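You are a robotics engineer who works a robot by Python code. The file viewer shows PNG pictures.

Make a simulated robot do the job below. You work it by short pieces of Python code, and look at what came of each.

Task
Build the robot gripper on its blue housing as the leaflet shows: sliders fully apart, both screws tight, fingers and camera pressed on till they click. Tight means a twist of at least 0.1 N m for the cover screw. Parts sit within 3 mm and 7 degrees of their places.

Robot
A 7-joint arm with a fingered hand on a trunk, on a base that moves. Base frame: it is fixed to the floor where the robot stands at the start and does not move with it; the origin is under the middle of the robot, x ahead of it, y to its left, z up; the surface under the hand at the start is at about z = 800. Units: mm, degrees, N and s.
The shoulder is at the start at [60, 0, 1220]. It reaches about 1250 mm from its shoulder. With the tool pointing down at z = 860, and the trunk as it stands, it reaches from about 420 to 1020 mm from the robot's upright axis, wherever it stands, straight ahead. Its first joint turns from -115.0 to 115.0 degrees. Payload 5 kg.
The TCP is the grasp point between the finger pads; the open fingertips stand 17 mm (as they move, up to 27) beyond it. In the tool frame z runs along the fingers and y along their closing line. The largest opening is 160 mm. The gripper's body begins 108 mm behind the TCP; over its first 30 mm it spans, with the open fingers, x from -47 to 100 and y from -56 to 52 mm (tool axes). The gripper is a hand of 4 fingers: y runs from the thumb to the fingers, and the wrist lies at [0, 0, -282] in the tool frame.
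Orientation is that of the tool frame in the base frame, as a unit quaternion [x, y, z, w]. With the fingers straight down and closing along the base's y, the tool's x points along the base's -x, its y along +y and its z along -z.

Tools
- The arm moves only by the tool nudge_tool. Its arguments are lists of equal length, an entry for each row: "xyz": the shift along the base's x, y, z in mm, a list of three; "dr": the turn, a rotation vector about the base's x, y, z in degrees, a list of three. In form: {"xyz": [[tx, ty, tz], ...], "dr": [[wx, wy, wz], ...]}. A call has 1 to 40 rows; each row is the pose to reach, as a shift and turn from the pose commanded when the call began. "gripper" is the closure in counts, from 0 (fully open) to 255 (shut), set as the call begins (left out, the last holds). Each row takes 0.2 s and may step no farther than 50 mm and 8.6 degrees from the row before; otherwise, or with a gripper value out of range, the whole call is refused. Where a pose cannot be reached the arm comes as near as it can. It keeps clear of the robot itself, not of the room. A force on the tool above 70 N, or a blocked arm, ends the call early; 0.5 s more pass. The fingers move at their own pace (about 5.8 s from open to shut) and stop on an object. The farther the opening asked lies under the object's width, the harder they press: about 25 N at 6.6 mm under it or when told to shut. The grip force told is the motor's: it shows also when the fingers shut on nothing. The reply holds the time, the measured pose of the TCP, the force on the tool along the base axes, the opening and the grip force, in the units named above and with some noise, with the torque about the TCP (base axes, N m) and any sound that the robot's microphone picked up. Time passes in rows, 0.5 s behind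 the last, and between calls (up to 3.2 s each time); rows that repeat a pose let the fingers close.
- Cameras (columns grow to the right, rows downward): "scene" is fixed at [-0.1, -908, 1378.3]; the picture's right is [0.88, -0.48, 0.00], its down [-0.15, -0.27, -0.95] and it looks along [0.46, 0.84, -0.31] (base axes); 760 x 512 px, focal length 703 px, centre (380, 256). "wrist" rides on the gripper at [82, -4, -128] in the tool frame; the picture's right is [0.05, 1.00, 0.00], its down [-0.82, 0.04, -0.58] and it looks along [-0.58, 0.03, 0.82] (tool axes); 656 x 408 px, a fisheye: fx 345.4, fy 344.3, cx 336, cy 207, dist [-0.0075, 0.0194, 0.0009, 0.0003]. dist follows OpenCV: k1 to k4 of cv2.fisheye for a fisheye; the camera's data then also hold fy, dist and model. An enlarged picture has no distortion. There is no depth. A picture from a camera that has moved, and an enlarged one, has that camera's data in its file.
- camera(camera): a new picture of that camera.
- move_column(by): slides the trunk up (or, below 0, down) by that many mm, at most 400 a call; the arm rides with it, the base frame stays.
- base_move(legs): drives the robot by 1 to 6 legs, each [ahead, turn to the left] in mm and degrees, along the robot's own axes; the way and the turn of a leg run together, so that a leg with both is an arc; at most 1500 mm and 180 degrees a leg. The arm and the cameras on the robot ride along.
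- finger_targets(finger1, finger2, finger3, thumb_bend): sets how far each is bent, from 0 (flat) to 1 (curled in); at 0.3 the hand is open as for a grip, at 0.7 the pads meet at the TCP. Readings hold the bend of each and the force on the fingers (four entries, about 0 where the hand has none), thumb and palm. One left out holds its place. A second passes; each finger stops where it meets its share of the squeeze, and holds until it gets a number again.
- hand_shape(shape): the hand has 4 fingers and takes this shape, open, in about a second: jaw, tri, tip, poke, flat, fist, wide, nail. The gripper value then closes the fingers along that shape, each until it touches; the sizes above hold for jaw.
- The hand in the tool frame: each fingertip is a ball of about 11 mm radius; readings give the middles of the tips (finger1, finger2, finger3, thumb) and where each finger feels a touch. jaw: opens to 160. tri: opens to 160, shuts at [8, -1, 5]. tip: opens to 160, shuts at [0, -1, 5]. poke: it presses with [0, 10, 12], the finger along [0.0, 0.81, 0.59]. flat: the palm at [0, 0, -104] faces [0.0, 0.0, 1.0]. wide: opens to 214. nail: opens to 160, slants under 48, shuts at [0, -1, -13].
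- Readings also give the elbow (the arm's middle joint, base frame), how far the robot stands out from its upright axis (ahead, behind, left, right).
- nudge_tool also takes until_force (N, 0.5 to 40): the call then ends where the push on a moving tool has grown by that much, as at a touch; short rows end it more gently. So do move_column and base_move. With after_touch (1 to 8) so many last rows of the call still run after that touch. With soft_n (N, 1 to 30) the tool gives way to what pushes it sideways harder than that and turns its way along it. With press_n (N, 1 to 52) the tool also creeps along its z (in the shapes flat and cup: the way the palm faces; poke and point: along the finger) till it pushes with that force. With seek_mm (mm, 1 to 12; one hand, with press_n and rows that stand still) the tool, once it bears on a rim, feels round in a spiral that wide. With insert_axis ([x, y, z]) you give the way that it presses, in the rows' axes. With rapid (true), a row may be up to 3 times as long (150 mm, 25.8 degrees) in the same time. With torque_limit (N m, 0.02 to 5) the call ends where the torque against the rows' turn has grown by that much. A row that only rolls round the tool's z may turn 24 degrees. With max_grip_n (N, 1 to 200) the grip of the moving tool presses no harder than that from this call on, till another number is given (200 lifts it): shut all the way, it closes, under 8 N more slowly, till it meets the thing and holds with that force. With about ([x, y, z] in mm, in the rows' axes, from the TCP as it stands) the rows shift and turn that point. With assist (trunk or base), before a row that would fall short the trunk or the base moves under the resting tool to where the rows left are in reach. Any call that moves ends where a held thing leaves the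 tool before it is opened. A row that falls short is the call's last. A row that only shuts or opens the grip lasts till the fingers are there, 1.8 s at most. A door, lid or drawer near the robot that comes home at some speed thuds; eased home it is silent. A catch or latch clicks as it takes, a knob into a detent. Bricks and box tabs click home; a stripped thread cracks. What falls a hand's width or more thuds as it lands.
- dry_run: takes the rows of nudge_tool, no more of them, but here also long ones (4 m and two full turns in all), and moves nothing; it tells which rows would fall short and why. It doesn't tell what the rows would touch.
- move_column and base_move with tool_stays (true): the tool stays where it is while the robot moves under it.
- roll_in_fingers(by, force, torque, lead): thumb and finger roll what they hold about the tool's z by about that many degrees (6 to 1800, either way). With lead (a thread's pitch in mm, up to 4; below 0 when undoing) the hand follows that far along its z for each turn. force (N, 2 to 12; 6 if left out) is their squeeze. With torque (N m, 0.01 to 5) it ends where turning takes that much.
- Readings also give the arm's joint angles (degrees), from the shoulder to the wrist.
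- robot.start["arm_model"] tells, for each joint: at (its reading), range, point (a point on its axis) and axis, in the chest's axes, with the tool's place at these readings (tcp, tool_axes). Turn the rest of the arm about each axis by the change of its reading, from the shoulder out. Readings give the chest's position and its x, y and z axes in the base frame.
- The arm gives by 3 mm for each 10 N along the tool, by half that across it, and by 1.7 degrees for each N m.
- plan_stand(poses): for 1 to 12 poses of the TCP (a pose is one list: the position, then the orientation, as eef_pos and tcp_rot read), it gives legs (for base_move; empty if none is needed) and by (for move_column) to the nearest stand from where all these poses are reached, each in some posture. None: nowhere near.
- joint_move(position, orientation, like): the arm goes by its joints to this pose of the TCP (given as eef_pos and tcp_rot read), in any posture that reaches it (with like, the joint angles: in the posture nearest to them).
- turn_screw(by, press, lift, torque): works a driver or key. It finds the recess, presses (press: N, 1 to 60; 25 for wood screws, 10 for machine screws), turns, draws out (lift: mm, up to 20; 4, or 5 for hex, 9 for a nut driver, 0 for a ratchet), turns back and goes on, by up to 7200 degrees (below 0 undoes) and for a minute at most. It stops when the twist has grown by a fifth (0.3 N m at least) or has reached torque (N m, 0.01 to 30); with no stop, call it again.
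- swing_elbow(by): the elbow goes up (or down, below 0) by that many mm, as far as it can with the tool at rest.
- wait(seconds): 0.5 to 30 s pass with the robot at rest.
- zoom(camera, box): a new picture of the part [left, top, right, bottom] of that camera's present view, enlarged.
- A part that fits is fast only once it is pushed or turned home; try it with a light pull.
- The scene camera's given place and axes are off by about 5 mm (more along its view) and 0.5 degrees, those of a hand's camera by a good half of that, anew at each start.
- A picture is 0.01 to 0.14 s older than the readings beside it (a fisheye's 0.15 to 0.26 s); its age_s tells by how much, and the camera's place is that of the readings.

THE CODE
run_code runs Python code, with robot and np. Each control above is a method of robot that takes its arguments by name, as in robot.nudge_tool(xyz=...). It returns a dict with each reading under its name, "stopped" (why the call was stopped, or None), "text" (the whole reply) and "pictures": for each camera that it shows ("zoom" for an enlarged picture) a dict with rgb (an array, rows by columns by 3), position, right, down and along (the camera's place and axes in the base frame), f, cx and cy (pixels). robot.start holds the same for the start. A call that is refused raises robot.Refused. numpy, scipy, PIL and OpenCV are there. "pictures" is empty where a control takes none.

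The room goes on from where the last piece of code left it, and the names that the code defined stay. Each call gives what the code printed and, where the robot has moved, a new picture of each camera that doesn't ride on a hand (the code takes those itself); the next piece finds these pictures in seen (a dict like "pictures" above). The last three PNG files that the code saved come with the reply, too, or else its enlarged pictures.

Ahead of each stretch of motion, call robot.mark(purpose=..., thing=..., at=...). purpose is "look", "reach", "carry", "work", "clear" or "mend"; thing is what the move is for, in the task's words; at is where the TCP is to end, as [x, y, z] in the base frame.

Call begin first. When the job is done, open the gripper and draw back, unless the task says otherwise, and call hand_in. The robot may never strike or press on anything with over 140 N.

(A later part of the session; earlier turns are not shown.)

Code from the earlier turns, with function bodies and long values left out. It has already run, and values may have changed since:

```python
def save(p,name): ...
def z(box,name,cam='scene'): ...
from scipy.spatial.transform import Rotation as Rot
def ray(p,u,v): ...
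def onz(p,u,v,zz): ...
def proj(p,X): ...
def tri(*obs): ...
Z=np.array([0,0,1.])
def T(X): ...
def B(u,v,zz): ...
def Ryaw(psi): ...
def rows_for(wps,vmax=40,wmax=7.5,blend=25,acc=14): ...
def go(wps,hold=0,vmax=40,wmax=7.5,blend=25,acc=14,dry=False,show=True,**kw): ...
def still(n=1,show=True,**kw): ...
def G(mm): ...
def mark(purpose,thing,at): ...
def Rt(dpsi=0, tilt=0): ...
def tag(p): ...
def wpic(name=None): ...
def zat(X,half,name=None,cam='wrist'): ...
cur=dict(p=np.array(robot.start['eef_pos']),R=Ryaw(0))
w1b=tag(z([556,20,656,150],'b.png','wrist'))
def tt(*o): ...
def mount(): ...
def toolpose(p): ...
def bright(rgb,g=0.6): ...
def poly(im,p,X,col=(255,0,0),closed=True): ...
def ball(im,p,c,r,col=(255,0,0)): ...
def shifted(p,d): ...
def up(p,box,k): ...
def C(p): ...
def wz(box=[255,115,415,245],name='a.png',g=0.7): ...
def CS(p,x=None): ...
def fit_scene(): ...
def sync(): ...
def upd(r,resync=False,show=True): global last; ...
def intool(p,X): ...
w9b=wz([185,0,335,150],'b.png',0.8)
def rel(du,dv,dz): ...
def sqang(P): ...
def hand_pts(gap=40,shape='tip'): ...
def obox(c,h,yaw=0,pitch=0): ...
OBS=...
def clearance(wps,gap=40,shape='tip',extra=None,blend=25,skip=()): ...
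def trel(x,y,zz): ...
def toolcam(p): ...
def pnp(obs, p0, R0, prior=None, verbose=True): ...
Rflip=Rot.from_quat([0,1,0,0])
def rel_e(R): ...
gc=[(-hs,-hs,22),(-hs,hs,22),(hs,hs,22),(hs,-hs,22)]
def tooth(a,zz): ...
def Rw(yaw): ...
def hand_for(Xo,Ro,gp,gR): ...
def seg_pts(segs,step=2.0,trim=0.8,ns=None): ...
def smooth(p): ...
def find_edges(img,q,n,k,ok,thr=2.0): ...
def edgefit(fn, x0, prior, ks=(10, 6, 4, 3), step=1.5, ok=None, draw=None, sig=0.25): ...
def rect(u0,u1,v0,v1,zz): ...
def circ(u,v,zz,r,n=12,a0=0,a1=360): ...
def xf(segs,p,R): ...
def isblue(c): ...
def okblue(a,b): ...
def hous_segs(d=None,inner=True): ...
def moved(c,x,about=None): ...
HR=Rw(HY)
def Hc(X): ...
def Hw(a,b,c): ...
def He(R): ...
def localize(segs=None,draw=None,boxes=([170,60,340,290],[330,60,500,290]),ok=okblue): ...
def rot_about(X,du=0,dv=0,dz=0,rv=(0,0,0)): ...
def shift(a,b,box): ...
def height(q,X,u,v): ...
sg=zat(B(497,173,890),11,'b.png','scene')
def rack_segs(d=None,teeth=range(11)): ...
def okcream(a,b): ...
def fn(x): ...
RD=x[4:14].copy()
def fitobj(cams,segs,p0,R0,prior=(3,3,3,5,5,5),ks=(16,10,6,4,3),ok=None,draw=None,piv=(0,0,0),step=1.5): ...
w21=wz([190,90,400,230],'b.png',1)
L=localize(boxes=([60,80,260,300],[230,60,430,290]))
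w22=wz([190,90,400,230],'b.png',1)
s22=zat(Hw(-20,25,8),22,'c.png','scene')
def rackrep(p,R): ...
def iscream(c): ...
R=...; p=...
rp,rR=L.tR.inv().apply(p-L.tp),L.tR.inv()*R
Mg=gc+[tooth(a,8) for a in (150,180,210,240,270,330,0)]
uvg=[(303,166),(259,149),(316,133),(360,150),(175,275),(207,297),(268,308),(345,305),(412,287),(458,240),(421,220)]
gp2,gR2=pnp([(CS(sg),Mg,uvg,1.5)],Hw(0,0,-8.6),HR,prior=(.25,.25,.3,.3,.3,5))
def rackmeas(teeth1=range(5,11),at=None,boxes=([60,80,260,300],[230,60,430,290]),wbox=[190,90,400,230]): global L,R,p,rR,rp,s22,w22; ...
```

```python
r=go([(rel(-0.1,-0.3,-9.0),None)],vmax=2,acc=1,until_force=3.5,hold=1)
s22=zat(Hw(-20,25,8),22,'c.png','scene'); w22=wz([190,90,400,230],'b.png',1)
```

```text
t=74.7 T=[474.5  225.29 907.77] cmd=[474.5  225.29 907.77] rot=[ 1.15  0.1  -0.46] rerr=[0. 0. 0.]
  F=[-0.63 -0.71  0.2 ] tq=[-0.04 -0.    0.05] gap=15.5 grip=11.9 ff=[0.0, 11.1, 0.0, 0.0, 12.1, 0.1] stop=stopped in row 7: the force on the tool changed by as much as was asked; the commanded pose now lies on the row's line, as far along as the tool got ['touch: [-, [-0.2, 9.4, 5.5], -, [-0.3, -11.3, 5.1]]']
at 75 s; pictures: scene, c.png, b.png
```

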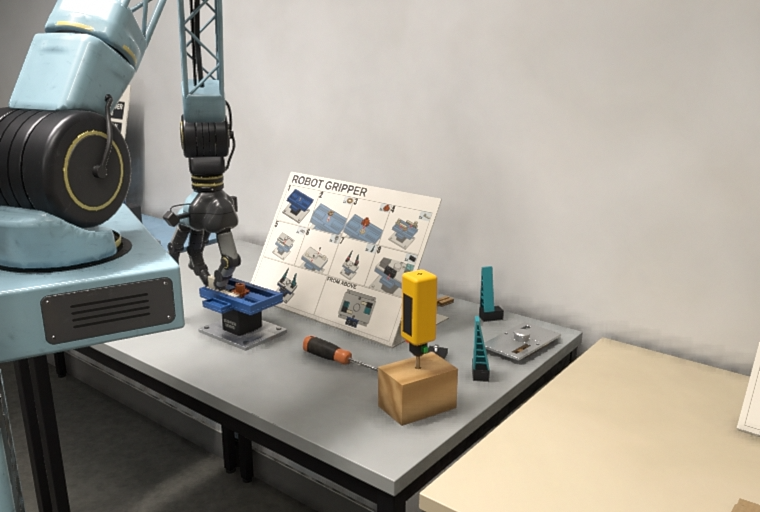

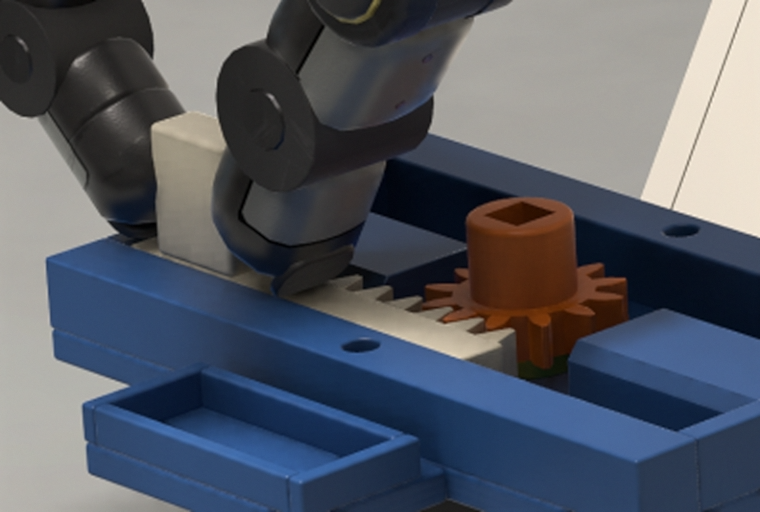

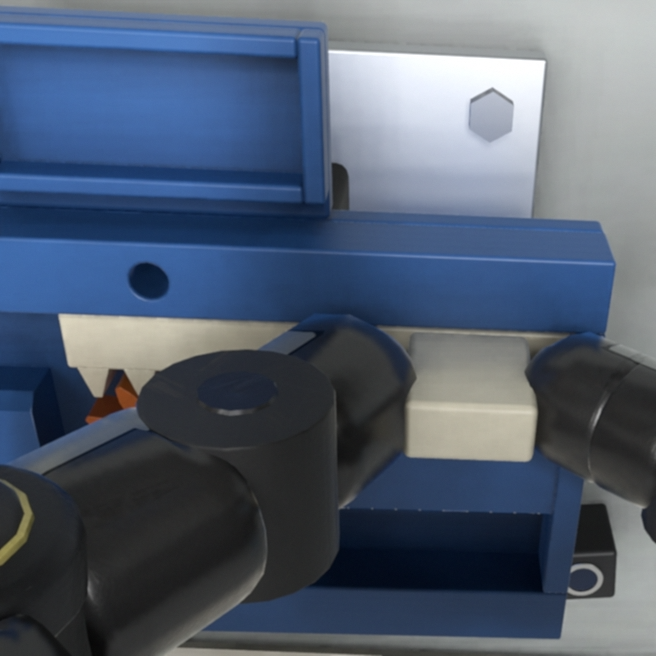

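```python
mark('clear','slider',B(474,225,960))
r=go([(rel(0,0,1.2),None)],gripper=G(29),max_grip_n=200,hold=1)
print([T(onz(C(w1b),*uv,zz)) for uv,zz in [((228,440),800.3),((247,444),811.5),((342,311),811.5),((388,315),834.8),((408,318),834.8)]])
OBS['cam']=obox((595,250,813),(12,27,13),7)
Rg=Rt(-92.7,10)
wps=[(B(474,228,960),Rt(0,0)),(B(610,420,985),Rt(-60,5)),(B(780,420,920),Rg),(B(789.5,376,865),Rg)]
clearance(wps,gap=30,blend=40,skip=('hous',)); go(wps,dry=True)
```

```text
t=75.6 T=[475.23 223.91 908.92] cmd=[474.5  225.29 908.97] rot=[ 1.15  0.13 -0.43] rerr=[0.   0.03 0.03]
  F=[-0.55  0.24 -0.3 ] tq=[-0.01 -0.01  0.03] gap=20.2 grip=0.0 ff=[0.1, 0.2, 0.0, 0.0, 0.2, 0.0] stop=None []
[array([857.44, 363.63, 800.3 ]), array([856.8 , 363.37, 811.5 ]), array([798.3 , 369.15, 811.5 ]), array([797.63, 366.67, 834.8 ]), array([798.27, 376.28, 834.8 ])]
  clr wall (np.float64(13.1), [789.0, 376.0, 865.0], [30.0, 125.0, -15.0])
  clr leaf (np.float64(43.4), [789.0, 376.0, 865.0], [-28.0, -36.0, -122.0])
  clr table (np.float64(47.1), [789.0, 376.0, 865.0], [0.0, -28.0, 4.0])
  clr foot (np.float64(71.3), [789.0, 376.0, 865.0], [0.0, 26.0, 6.0])
  clr cam (np.float64(120.4), [474.0, 226.0, 915.0], [-30.0, 108.0, -2.0])
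18 every row is in reach
fingertips at the last pose, as now bent (base frame): [[660.0, 716.0, 856.0], [599.0, 661.0, 859.0], [684.0, 662.0, 868.0], [556.0, 646.0, 861.0]]
at 76 s; pictures: scene
```

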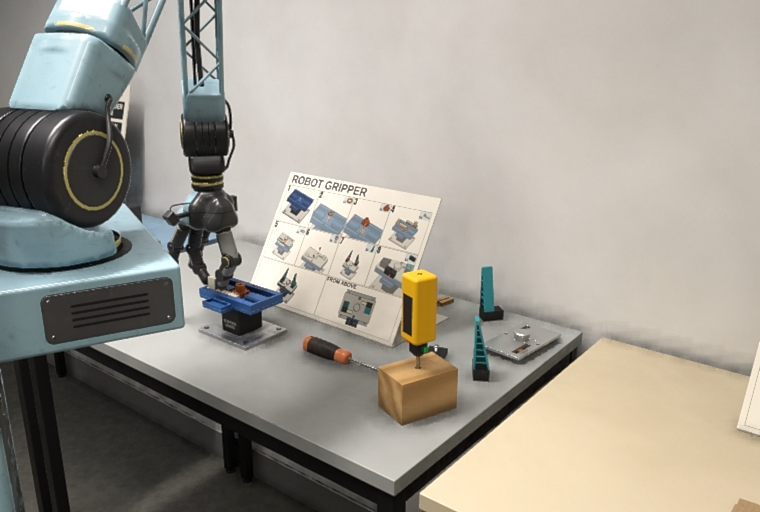

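```python
def go(wps,hold=0,pre=0,vmax=40,wmax=7.5,blend=25,acc=14,dry=False,show=True,**kw):
    xyz,dr,pe,Re=rows_for(wps,vmax,wmax,blend,acc)
    xyz=[[0,0,0]]*pre+xyz.tolist()+[xyz[-1].tolist()]*hold; dr=[[0,0,0]]*pre+dr.tolist()+[dr[-1].tolist()]*hold
    if dry:
        r=robot.dry_run(xyz=xyz,dr=dr); print(len(xyz),r['text']); return r
    r=robot.nudge_tool(xyz=xyz,dr=dr,**kw)
    p0,R0=cur['p'].copy(),cur['R']
    cur['p']=pe; cur['R']=Re
    upd(r,resync=('press_n' in kw or 'soft_n' in kw),show=show)
    if r['stopped'] and "on the row's line" in r['stopped']:
        A=np.array([[0,0,0]]+xyz); D=np.array([[0,0,0]]+dr); s=np.linspace(0,len(A)-1,2000)
        P=np.stack([np.interp(s,np.arange(len(A)),A[:,k]) for k in range(3)],1); i=np.linalg.norm(p0+P-cur['m'],axis=1).argmin()
        cur['p']=p0+P[i]; cur['R']=Rot.from_rotvec(np.radians([np.interp(s[i],np.arange(len(A)),D[:,k]) for k in range(3)]))*R0
    return r
Rg=Rt(-92.7,7)
mark('reach','slider',B(788,372,831))
wps=[(B(474.5,225.5,965),None),(B(610,420,985),Rt(-60,4)),(B(778,415,920),Rg),(B(787,375,865),Rg)]
clearance(wps,gap=30,blend=30,skip=('hous',))
r=go(wps,pre=1,blend=30,acc=10,hold=3); print(r['joint angles'],T(r['elbow']))
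W23=wpic('a.png'); w23=wz([270,70,480,210],'b.png',1)
s23=zat(Hw(0,0,0),26,'c.png','scene')
```

```text
clr wall (np.float64(15.6), [787.0, 375.0, 865.0], [30.0, 125.0, -15.0])
  clr leaf (np.float64(35.6), [787.0, 375.0, 865.0], [-28.0, -36.0, -122.0])
  clr table (np.float64(47.0), [787.0, 375.0, 865.0], [0.0, -28.0, 4.0])
  clr foot (np.float64(70.8), [787.0, 375.0, 865.0], [0.0, 26.0, 6.0])
  clr cam (np.float64(120.4), [475.0, 225.0, 915.0], [-30.0, 108.0, -2.0])
t=80.4 T=[786.11 374.12 863.04] cmd=[787. 375. 865.] rot=[ -5.44  -5.35 -92.35] rerr=[ 0.17 -0.1   0.24]
  F=[0.58 0.84 0.6 ] tq=[0.   0.03 0.01] gap=29.3 grip=0.1 ff=[0.0, 0.0, 0.1, 0.0, 0.0, 0.0] stop=None ['mean force: [0.16, -0.18, -0.14]']
[-55.6, 63.8, -3.8, 65.6, -3.0, 54.3, 35.0] [ 452.2   223.21 1401.5 ]
at 80 s; pictures: scene, a.png, b.png, c.png
```

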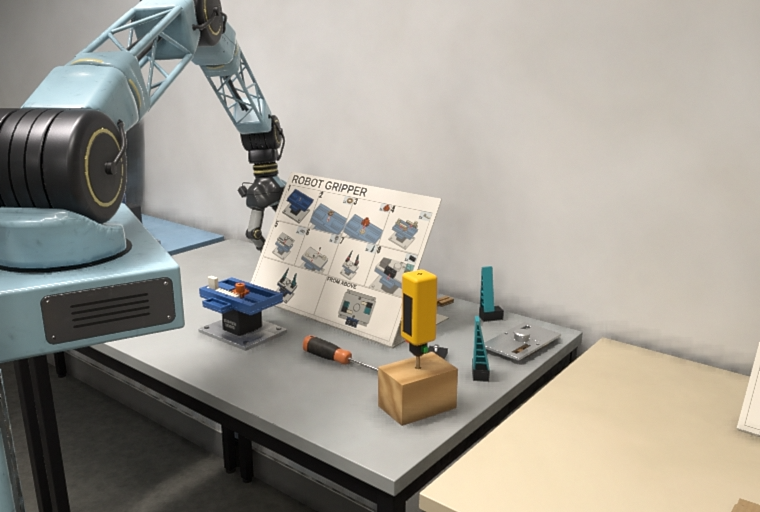

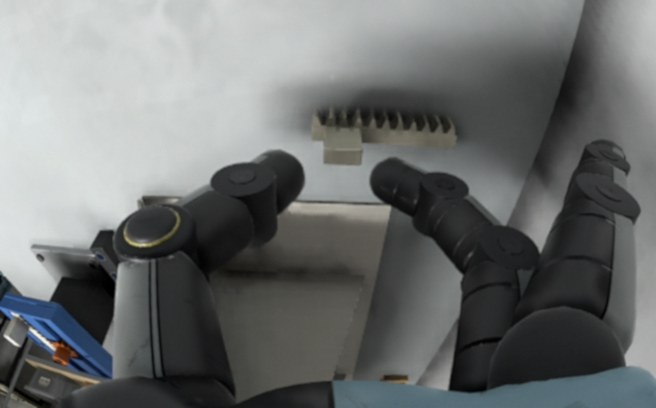

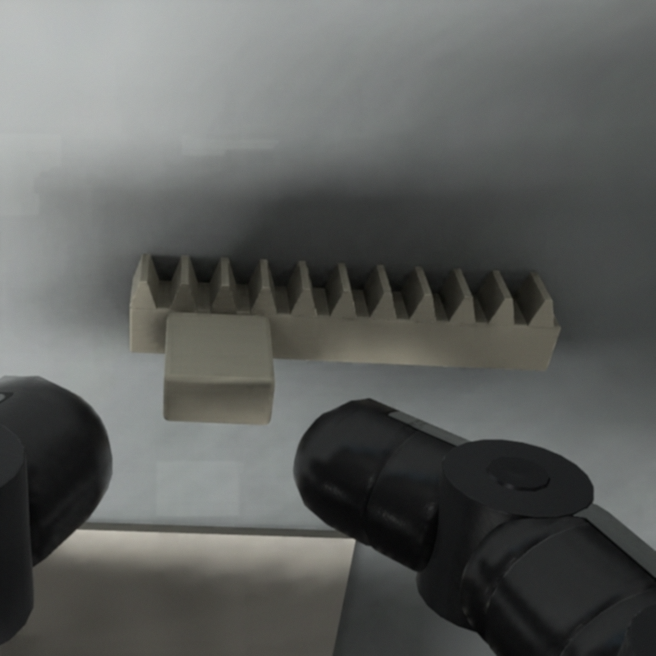

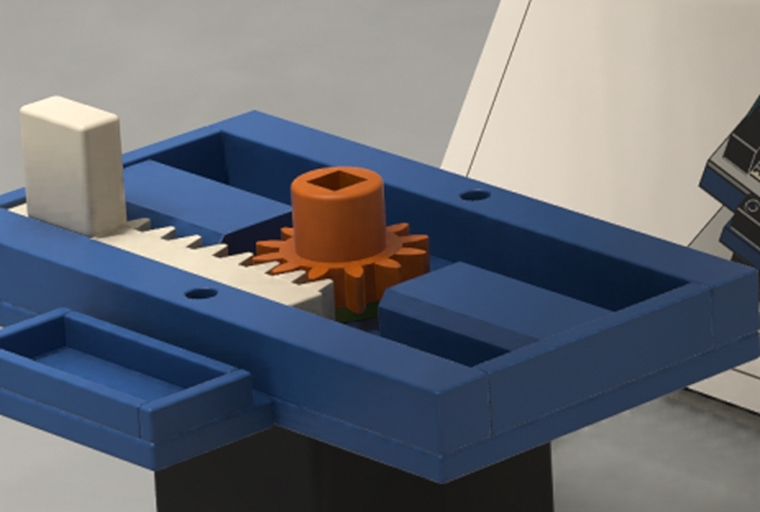

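```python
def rack_segs2(teeth=range(11),bottom=True):
    Lr,w,h,tx,t0,x0,x1,y0,y1,ht=RD
    s=[((0,0,h),(0,-6,h)),((0,-30,h),(0,-Lr,h)),((0,-Lr,h),(10,-Lr,h)),((0,0,h),(10,0,h))]
    for i in teeth:
        y=t0-7.854*i; s+=[((w+.5,y-2.0,h),(15.9,y-0.75,h)),((w+.5,y+2.0,h),(15.9,y+0.75,h))]
        if bottom: s+=[((16,y+0.7,0),(16,y+0.7,h)),((16,y-0.7,0),(16,y-0.7,h))]
    return s+rect(x0,x1,y0,y1,ht)+[((x1,y0,h),(x1,y0,ht)),((x1,y1,h),(x1,y1,ht))]
M=[(0,0,11.3),(0,-85,11.3),(10.35,-85,11.3),(.55,-7.4,34.5),(.55,-27.2,34.5),(10.5,-7.4,34.5),(10.5,-27.2,34.5)]
uv=[(130,351),(548,371),(561,327),(164,420),(270,424),(164,377),(275,381)]
p,R=pnp([(C(w23),M,uv,1.5)],B(771,366,799.3),Rw(88),prior=(10,10,1.2,.2,.2,5)); print(T(p),He(R))
p,R=fitobj([C(w23)],rack_segs2(),p,R,prior=(1,1,.7,.1,.1,1),ks=(4,3,3),draw='a.png'); print(T(p),He(R))
Xp=p+R.apply([5.5,-17.3,26.6]); d=intool(w23,Xp)-[0,0,5]; print(d,rel_e(toolpose(w23)[1].inv()*R))
```

```text
rms 0.86 sd [0.27 0.37 0.58 0.19 0.18 0.24]
[772.27 365.11 800.22] [88.23 -0.07  0.18]
  edge pts [310] med 0.111
[772.23 365.15 799.61] [88.1  -0.11  0.29]
[ 0.3   3.69 32.  ] [-179.69    7.12    0.01]
at 80 s; pictures: a.png
```

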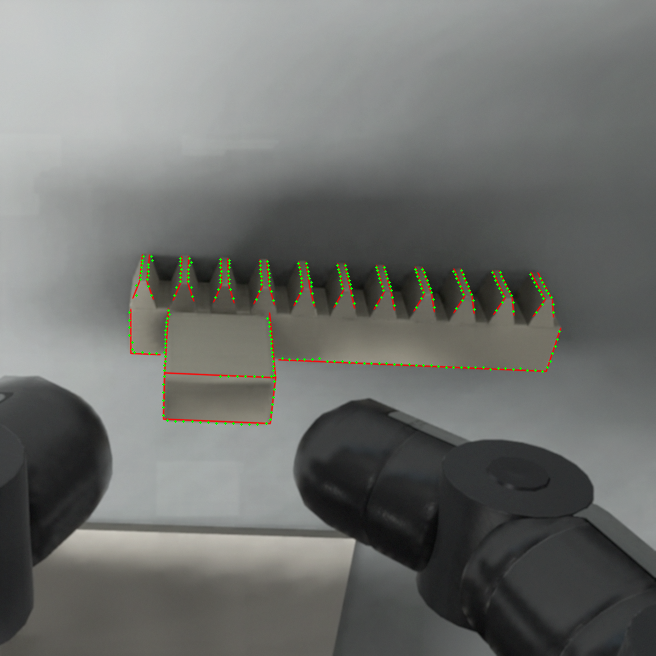

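```python
tp,tR=toolpose(w23); rp,rR=tR.inv().apply(p-tp),tR.inv()*R
mv=np.array([0.3,3.2,31.0])
r=go([(trel(0.3,3.2,12),None),(trel(*mv),None)],vmax=10,acc=5,blend=5,gripper=G(26),hold=2)
w24=wz([270,90,480,230],'b.png',0.8)
rp,rR=fitobj([toolcam(w24)],rack_segs2(teeth=[0,1,2,3,4,8,9,10]),rp-mv,rR,prior=(2,2,1,.3,.3,.5),ks=(10,6,4,3),draw='a.png',piv=(5.5,-17.3,27))
print(rp+rR.apply([5.5,-17.3,26.6])-[0,0,5],rel_e(rR))
```

```text
t=81.9 T=[789.09 368.33 833.33] cmd=[790.03 371.37 834.19] rot=[ -5.51  -5.46 -92.43] rerr=[ 0.05 -0.13  0.15]
  F=[0.35 0.07 0.  ] tq=[-0.01  0.01  0.  ] gap=24.5 grip=0.0 ff=[0.1, 0.0, 0.0, 0.0, 0.1, 0.0] stop=None ['mean force: [0.13, -0.16, 0.1]']
  edge pts [256] med 0.092
[1.14 0.68 1.53] [-179.89    7.32    0.12]
at 82 s; pictures: scene, b.png, a.png
```

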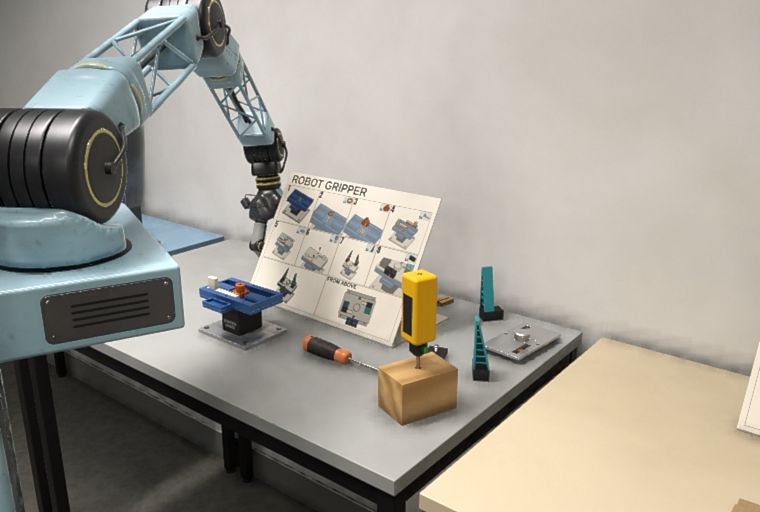

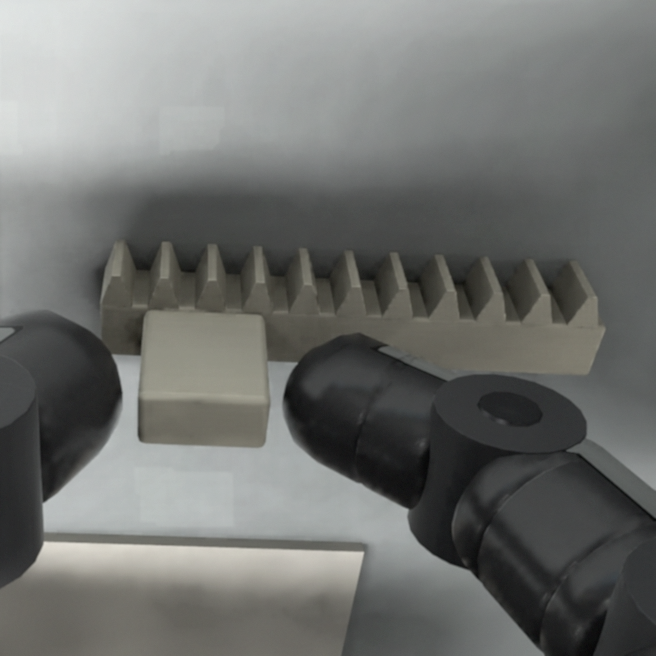

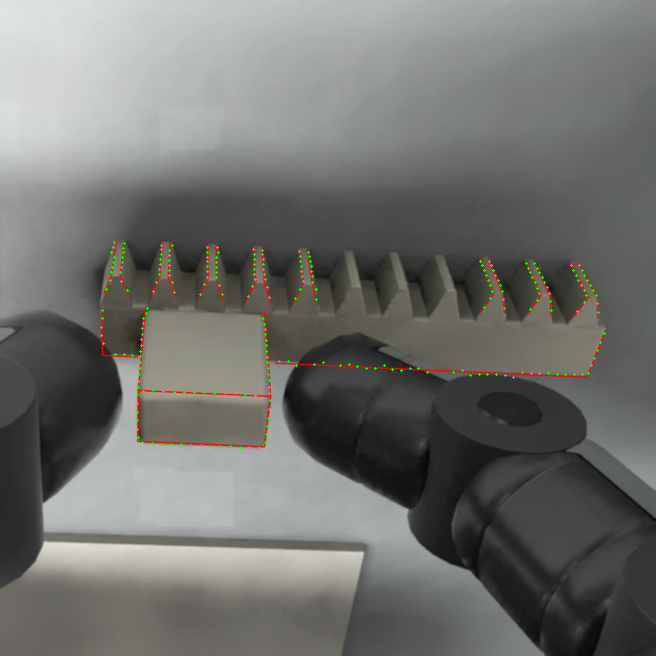

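```python
r=go([(trel(1.0,0,0.5),None)],gripper=255,max_grip_n=10,hold=5); print(r['fingertips'])
w24=wz([270,90,480,230],'b.png',0.8)
rp,rR=fitobj([toolcam(w24)],rack_segs2(teeth=[0,1,2,3,4,8,9,10]),rp-[1,0,1.5],rR,prior=(2,2,1,2,2,1),ks=(10,6,4,3),draw='a.png',piv=(5.5,-17.3,27))
print(rp+rR.apply([5.5,-17.3,26.6])-[0,0,5],rel_e(rR))
R180=HR*Rot.from_euler('z',180,degrees=True)
hp,hR=hand_for(Hw(28.5,-69.2,6),R180,rp,rR); print(T(hp))
mark('carry','slider',hp-18.5*Z)
wps=[(rel(0,6,45),None),(B(750,430,930),None),(B(590,420,975),Rt(-60,7)),(B(525,200,975),Rt(-5,7)),(hp+35*Z,hR),(hp,None)]
clearance(wps,gap=16,blend=30,extra=[[0,y,24,8] for y in (65,30,-15)])
```

```text
t=83.6 T=[788.88 371.17 833.91] cmd=[790.08 372.3  833.58] rot=[ -5.59  -5.37 -92.42] rerr=[ 0.07 -0.01  0.16]
  F=[ 0.14 -0.17  0.3 ] tq=[-0.02 -0.02 -0.01] gap=16.7 grip=9.9 ff=[0.1, 8.6, 0.1, 0.0, 8.5, 0.0] stop=None ['mean force: [-0.02, 0.17, 0.3]', 'touch: [-, [0.2, 10.0, 5.7], -, [0.4, -9.8, 3.4]]']
[[30.3, 104.1, 0.6], [-0.3, 17.5, 5.8], [-30.4, 103.3, 0.7], [0.6, -19.9, 3.7]]
  edge pts [237] med 0.135
[-0.26  1.25  1.41] [179.42  10.19  -0.98]
[518.61 120.15 926.59]
  clr hous (np.float64(6.7), [519.0, 120.0, 927.0], [0.0, -15.0, 24.0])
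  clr table (np.float64(7.7), [790.0, 373.0, 839.0], [0.0, 65.0, 24.0])
  clr wall (np.float64(12.6), [790.0, 373.0, 839.0], [30.0, 125.0, -15.0])
  clr leaf (np.float64(38.6), [790.0, 377.0, 863.0], [-28.0, -36.0, -122.0])
  clr foot (np.float64(51.5), [790.0, 373.0, 839.0], [0.0, 30.0, 24.0])
at 84 s; pictures: scene, b.png, a.png
```

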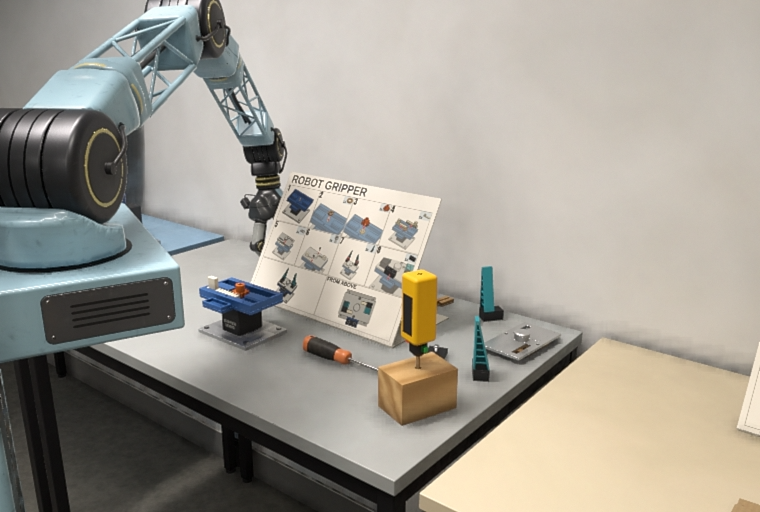

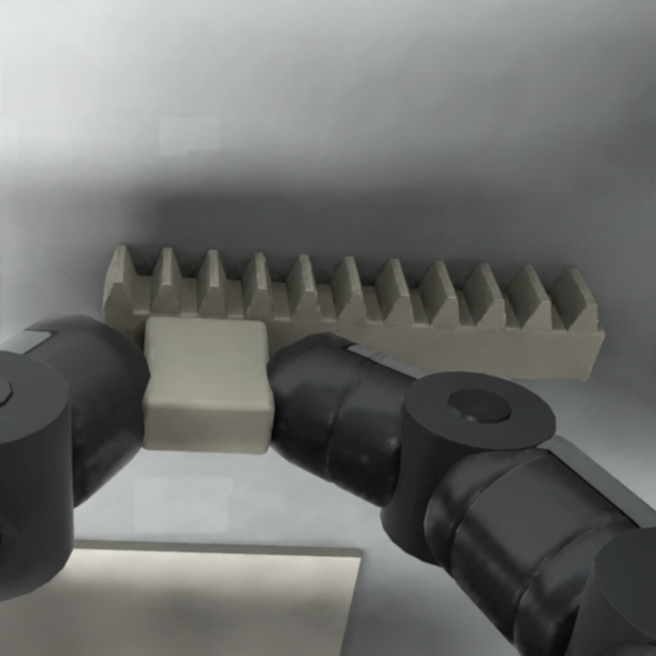

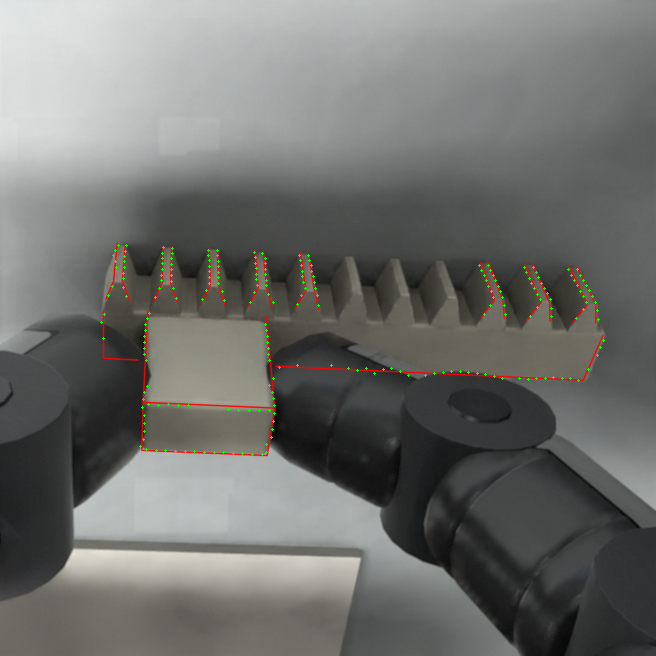

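```python
rR=Rflip*Rot.from_euler('zyx',[179.8,7.3,-0.5],degrees=True); rp=np.array([-0.2,1.1,5.6])-rR.apply([5.5,-17.3,26.6])
hp,hR=hand_for(Hw(28.5,-69.2,8),R180,rp,rR); print(T(hp))
wps=[(rel(0,6,45),None),(B(750,430,930),None),(B(590,420,975),Rt(-60,7)),(B(525,200,975),Rt(-5,7)),(hp+35*Z,hR),(hp,None)]
r=go(wps,vmax=34,acc=7,blend=30,hold=3); print(r['fingertips'])
BX2=([230,60,430,290],[400,80,600,300])
L=localize(boxes=BX2,draw='loc.png')
w22=wz([270,90,480,230],'b.png',1); s22=zat(Hw(20,-25,8),22,'c.png','scene')
def rack_segs3(teeth=range(4,11),bottom=True):
    Lr,w,h,tx,t0,x0,x1,y0,y1,ht=RD
    s=[((0,0,h),(0,0,0)),((0,0,h),(10,0,h)),((0,-40,h),(0,-Lr,h))]+([((0,0,0),(10,0,0))] if bottom else [])
    for i in teeth:
        y=t0-7.854*i; s+=[((w+.5,y+2.0,h),(15.9,y+0.75,h))]
        if bottom: s+=[((w+.5,y+2.0,0),(15.9,y+0.75,0))]
    return s+[((x1,y0,ht),(x1,y1,ht)),((x1,y1,h),(x1,y1,ht))]
def rackmeas2(ks=(8,5,3,3),prior=(1,1,1,2,2,2)):
    global p,R,rp,rR
    p,R=fitobj([L(w22),CS(s22)],{0:rack_segs2(),1:rack_segs3(range(11))},L.tp+L.tR.apply(rp),L.tR*rR,prior=prior,ks=ks,ok=okcream,draw='a.png',piv=(5.5,-17.3,27))
    rackrep(p,R); rp,rR=L.tR.inv().apply(p-L.tp),L.tR.inv()*R; print('in hand',rp,rel_e(rR))
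rackmeas2((12,8,5,3,3))
```

```text
[519.07 120.37 927.86]
t=89.1 T=[519.81 119.47 926.23] cmd=[519.07 120.37 927.86] rot=[ 0.09 -7.06 -0.05] rerr=[-0.4   0.24 -0.06]
  F=[-0.25 -0.33 -0.5 ] tq=[-0.03  0.    0.  ] gap=16.6 grip=10.1 ff=[0.1, 8.3, 0.0, 0.0, 8.4, 0.0] stop=None ['mean force: [0.06, -0.35, -0.07]', 'touch: [-, [0.2, 10.9, 6.4], -, [0.2, -10.6, 3.7]]']
[[29.9, 104.9, 1.2], [-0.3, 17.5, 5.8], [-29.4, 95.1, 3.8], [0.6, -19.9, 3.7]]
  edge pts [111, 181] med 0.046
  loc [-0.76  0.22  0.07  0.08 -0.12  0.15]
  edge pts [225, 90] med 0.097
origin [ 28.4  -70.24   5.48] far [27.84 14.75  3.84] gap [13.95 -1.17  4.37] [-179.63    0.91   -1.11]
in hand [ -2.04 -16.64  33.54] [-179.82    8.09   -1.29]
at 89 s; pictures: scene, b.png, c.png, a.png
```

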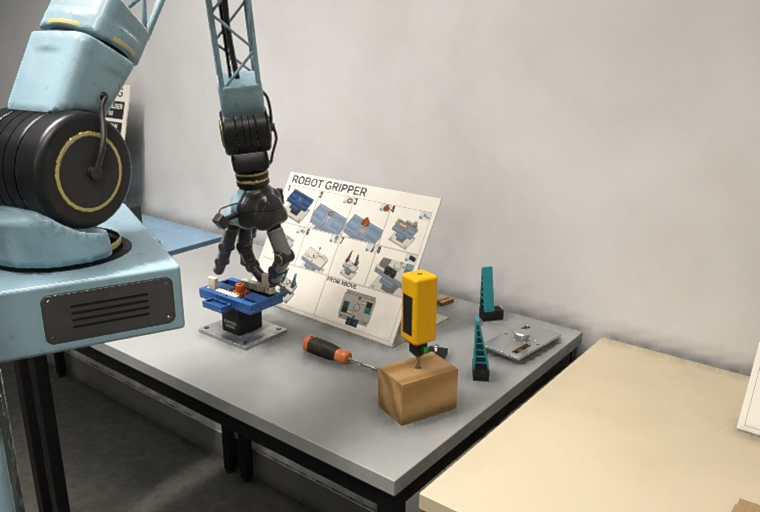

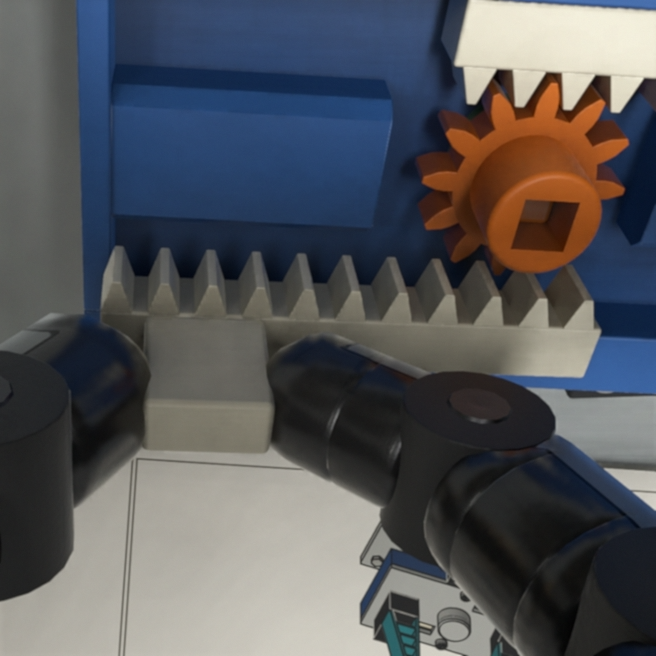

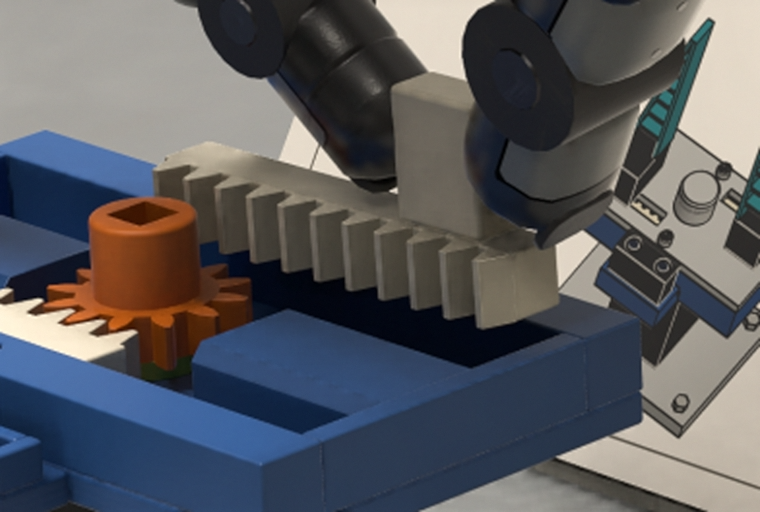

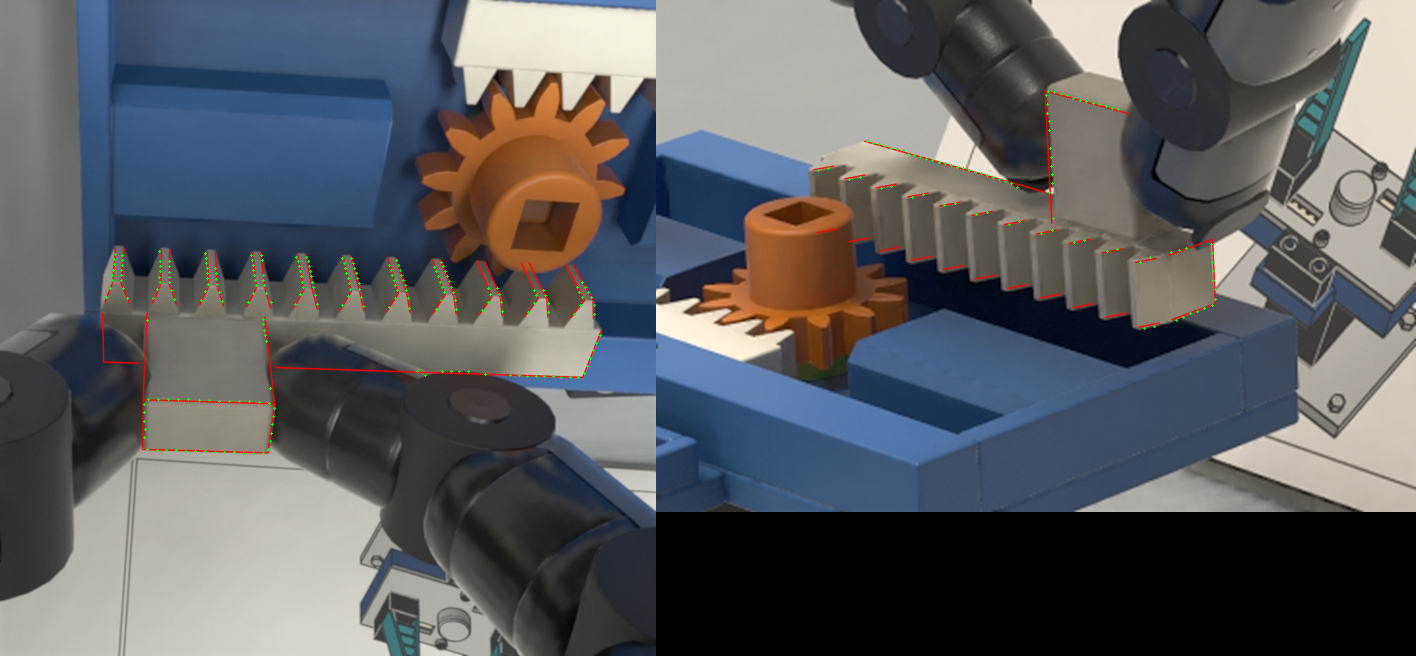

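```python
Mg=gc+[tooth(a,8) for a in (180,210,240,270,300,120,90)]
uvg=[(525,201),(578,202),(563,252),(509,249),(551,86),(496,98),(450,133),(424,181),(427,227),(627,141),(623,190)]
gp2,gR2=pnp([(L(w22),Mg,uvg,1.5)],Hw(0,0,-8.7),HR,prior=(.3,.3,.3,.3,.3,5)); print(Hc(gp2),He(gR2),Hc(gp2+gR2.apply([15,0,8])))
r=go([rot_about(p+R.apply([5,-17,0]),0.2,1.1,-3.3,(0.8,0,-0.35))],vmax=2,acc=1.2,hold=3)
L=localize(boxes=BX2); w22=wz([270,90,480,230],'b.png',1); s22=zat(Hw(20,-25,8),22,'c.png','scene'); rackmeas2()
```

```text
rms 0.76 sd [0.11 0.15 0.25 0.27 0.26 0.34]
[ 0.28  0.4  -8.69] [ 0.52  0.18 -0.04] [15.3   0.54 -0.73]
t=90.4 T=[519.95 119.73 924.57] cmd=[519.27 120.99 924.56] rot=[ 1.24 -7.2  -0.39] rerr=[-0.04  0.1   0.03]
  F=[-0.21 -0.24  1.  ] tq=[ 0.01 -0.01  0.02] gap=16.6 grip=10.2 ff=[0.0, 8.3, 0.0, 0.0, 8.3, 0.0] stop=None ['mean force: [-0.1, 0.34, -0.32]', 'touch: [-, [-0.4, 10.3, 5.7], -, [0.5, -9.9, 4.0]]']
  edge pts [115, 176] med 0.048
  loc [-0.94  0.96 -0.97 -0.13 -0.16  0.09]
  edge pts [225, 76] med 0.097
origin [ 28.81 -68.62   2.56] far [28.31 16.37  2.45] gap [14.41  0.46  2.5 ] [-179.66    0.09   -0.07]
in hand [ -2.48 -16.54  33.57] [-179.54    7.45   -1.21]
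at 90 s; pictures: scene, b.png, c.png, a.png
```

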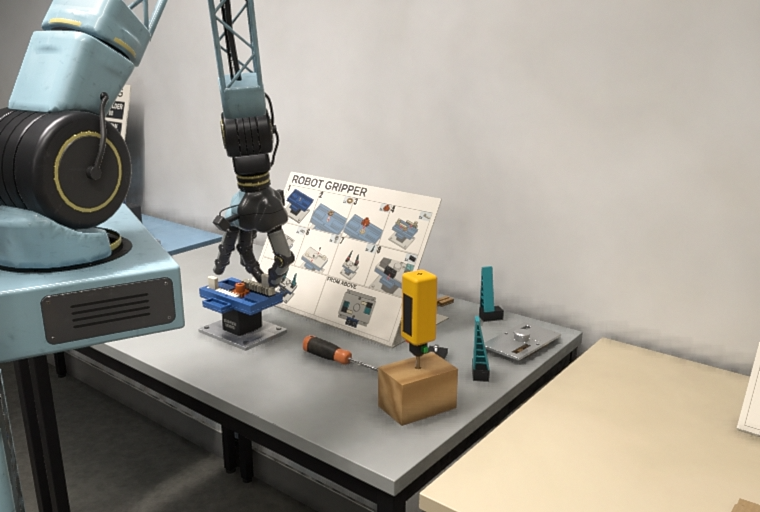

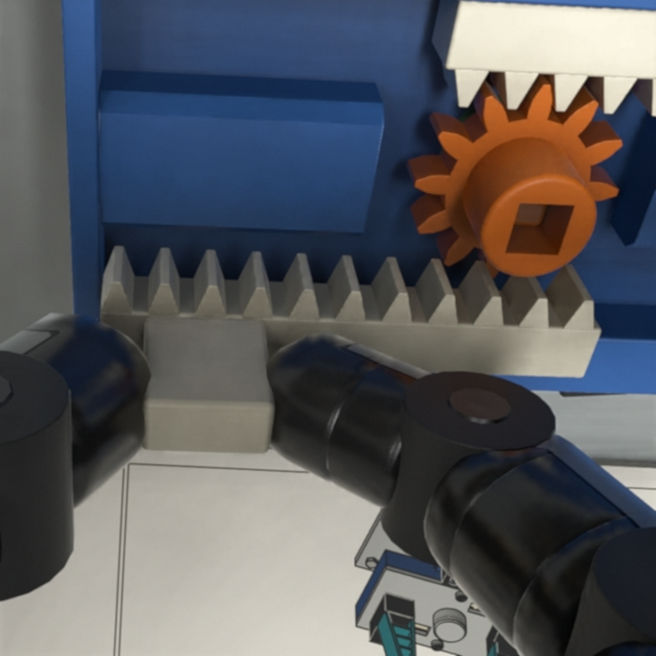

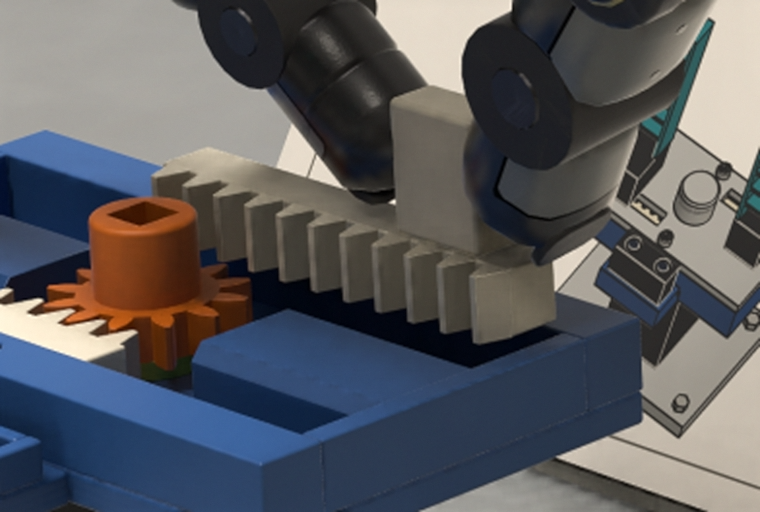

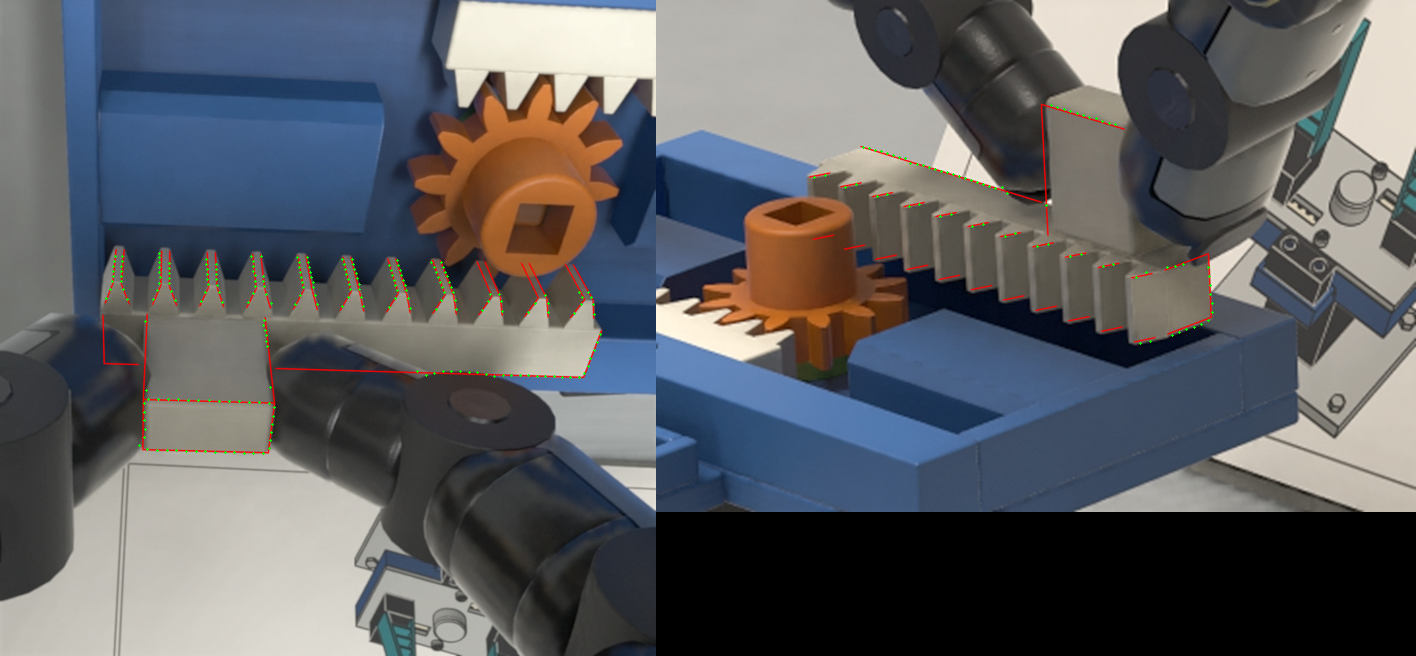

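```python
r=go([(rel(-0.6,-0.2,-0.8),None),(rel(-0.6,-0.2,-6.5),None)],vmax=1.3,acc=0.7,blend=0,until_force=3,hold=2); print(r['fingertips'])
L=localize(boxes=BX2); w22=wz([270,90,480,230],'b.png',1); s22=zat(Hw(10,0,8),26,'c.png','scene'); rackrep(L.tp+L.tR.apply(rp),L.tR*rR)
```

```text
t=92.3 T=[517.98 120.12 920.39] cmd=[517.98 120.12 920.39] rot=[ 1.21 -7.21 -0.38] rerr=[0. 0. 0.]
  F=[-0.63  0.05  0.9 ] tq=[-0.01  0.02 -0.03] gap=16.7 grip=9.7 ff=[0.1, 9.0, 0.0, 0.0, 9.0, 0.0] stop=stopped in row 7: the force on the tool changed by as much as was asked; the commanded pose now lies on the row's line, as far along as the tool got ['touch: [-, [0.3, 9.5, 6.6], -, [0.0, -9.8, 4.6]]']
[[29.9, 104.9, 1.2], [-0.3, 17.5, 5.8], [-29.4, 95.1, 3.8], [0.6, -19.9, 3.7]]
  edge pts [113, 179] med 0.041
  loc [ 0.1  -0.48 -0.42 -0.07 -0.08  0.05]
origin [ 27.83 -69.66  -1.09] far [27.36 15.34 -1.14] gap [13.45 -0.57 -1.1 ] [-179.68    0.16   -0.04]
at 92 s; pictures: scene, b.png, c.png
```

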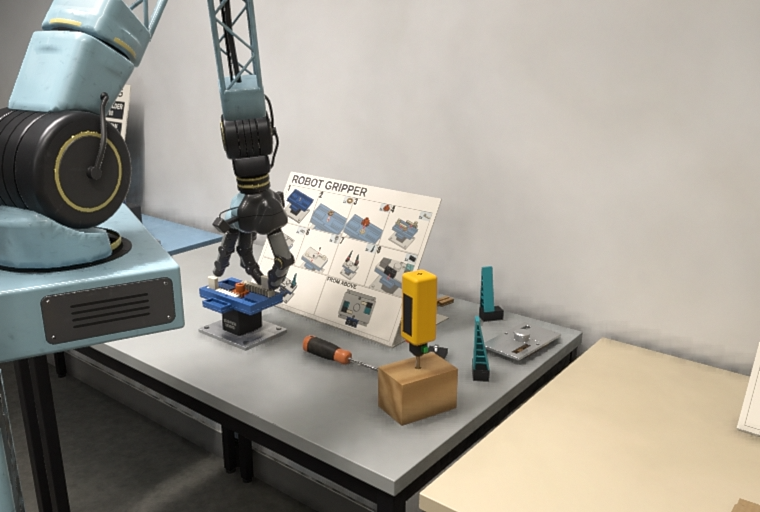

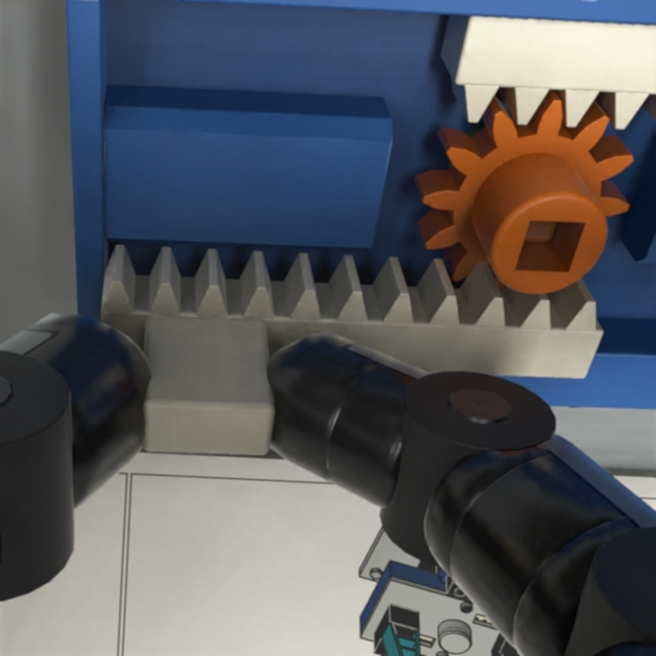

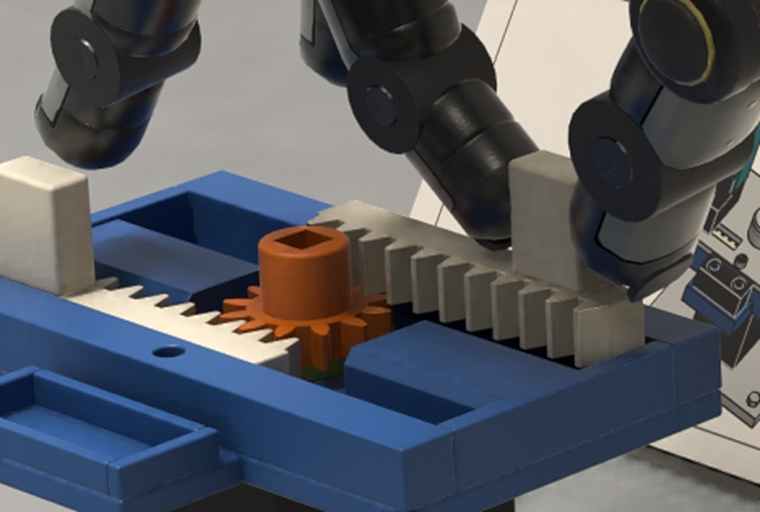

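```python
r=go([(rel(1.2,0.8,0.2),None),(rel(1.2,0.8,-5),None)],vmax=1.0,acc=0.7,blend=0,until_force=3.5,hold=2); print(r['fingertips'])
L=localize(boxes=BX2); w22=wz([270,90,480,230],'b.png',1); s22=zat(Hw(10,0,8),26,'c.png','scene'); rackrep(L.tp+L.tR.apply(rp),L.tR*rR)
```

```text
t=94.4 T=[520.16 119.03 916.8 ] cmd=[519.87 121.59 915.39] rot=[ 1.27 -7.21 -0.35] rerr=[-0.    0.09  0.07]
  F=[ 1.27 -0.33 -0.6 ] tq=[ 0.   -0.02  0.04] gap=16.6 grip=10.1 ff=[0.1, 8.6, 0.0, 0.1, 8.7, 0.0] stop=None ['mean force: [-0.2, -0.28, -0.57]', 'touch: [-, [1.1, 9.6, 6.3], -, [0.2, -9.8, 3.5]]']
[[29.6, 104.0, -0.4], [-0.3, 17.5, 5.8], [-29.4, 95.1, 3.8], [0.6, -19.9, 3.7]]
  edge pts [113, 177] med 0.046
  loc [-1.25  1.46 -1.17 -0.23 -0.08  0.01]
origin [ 28.65 -68.86  -5.41] far [28.2  16.14 -5.6 ] gap [14.28  0.24 -5.53] [-179.7     0.16   -0.13]
at 94 s; pictures: scene, b.png, c.png
```

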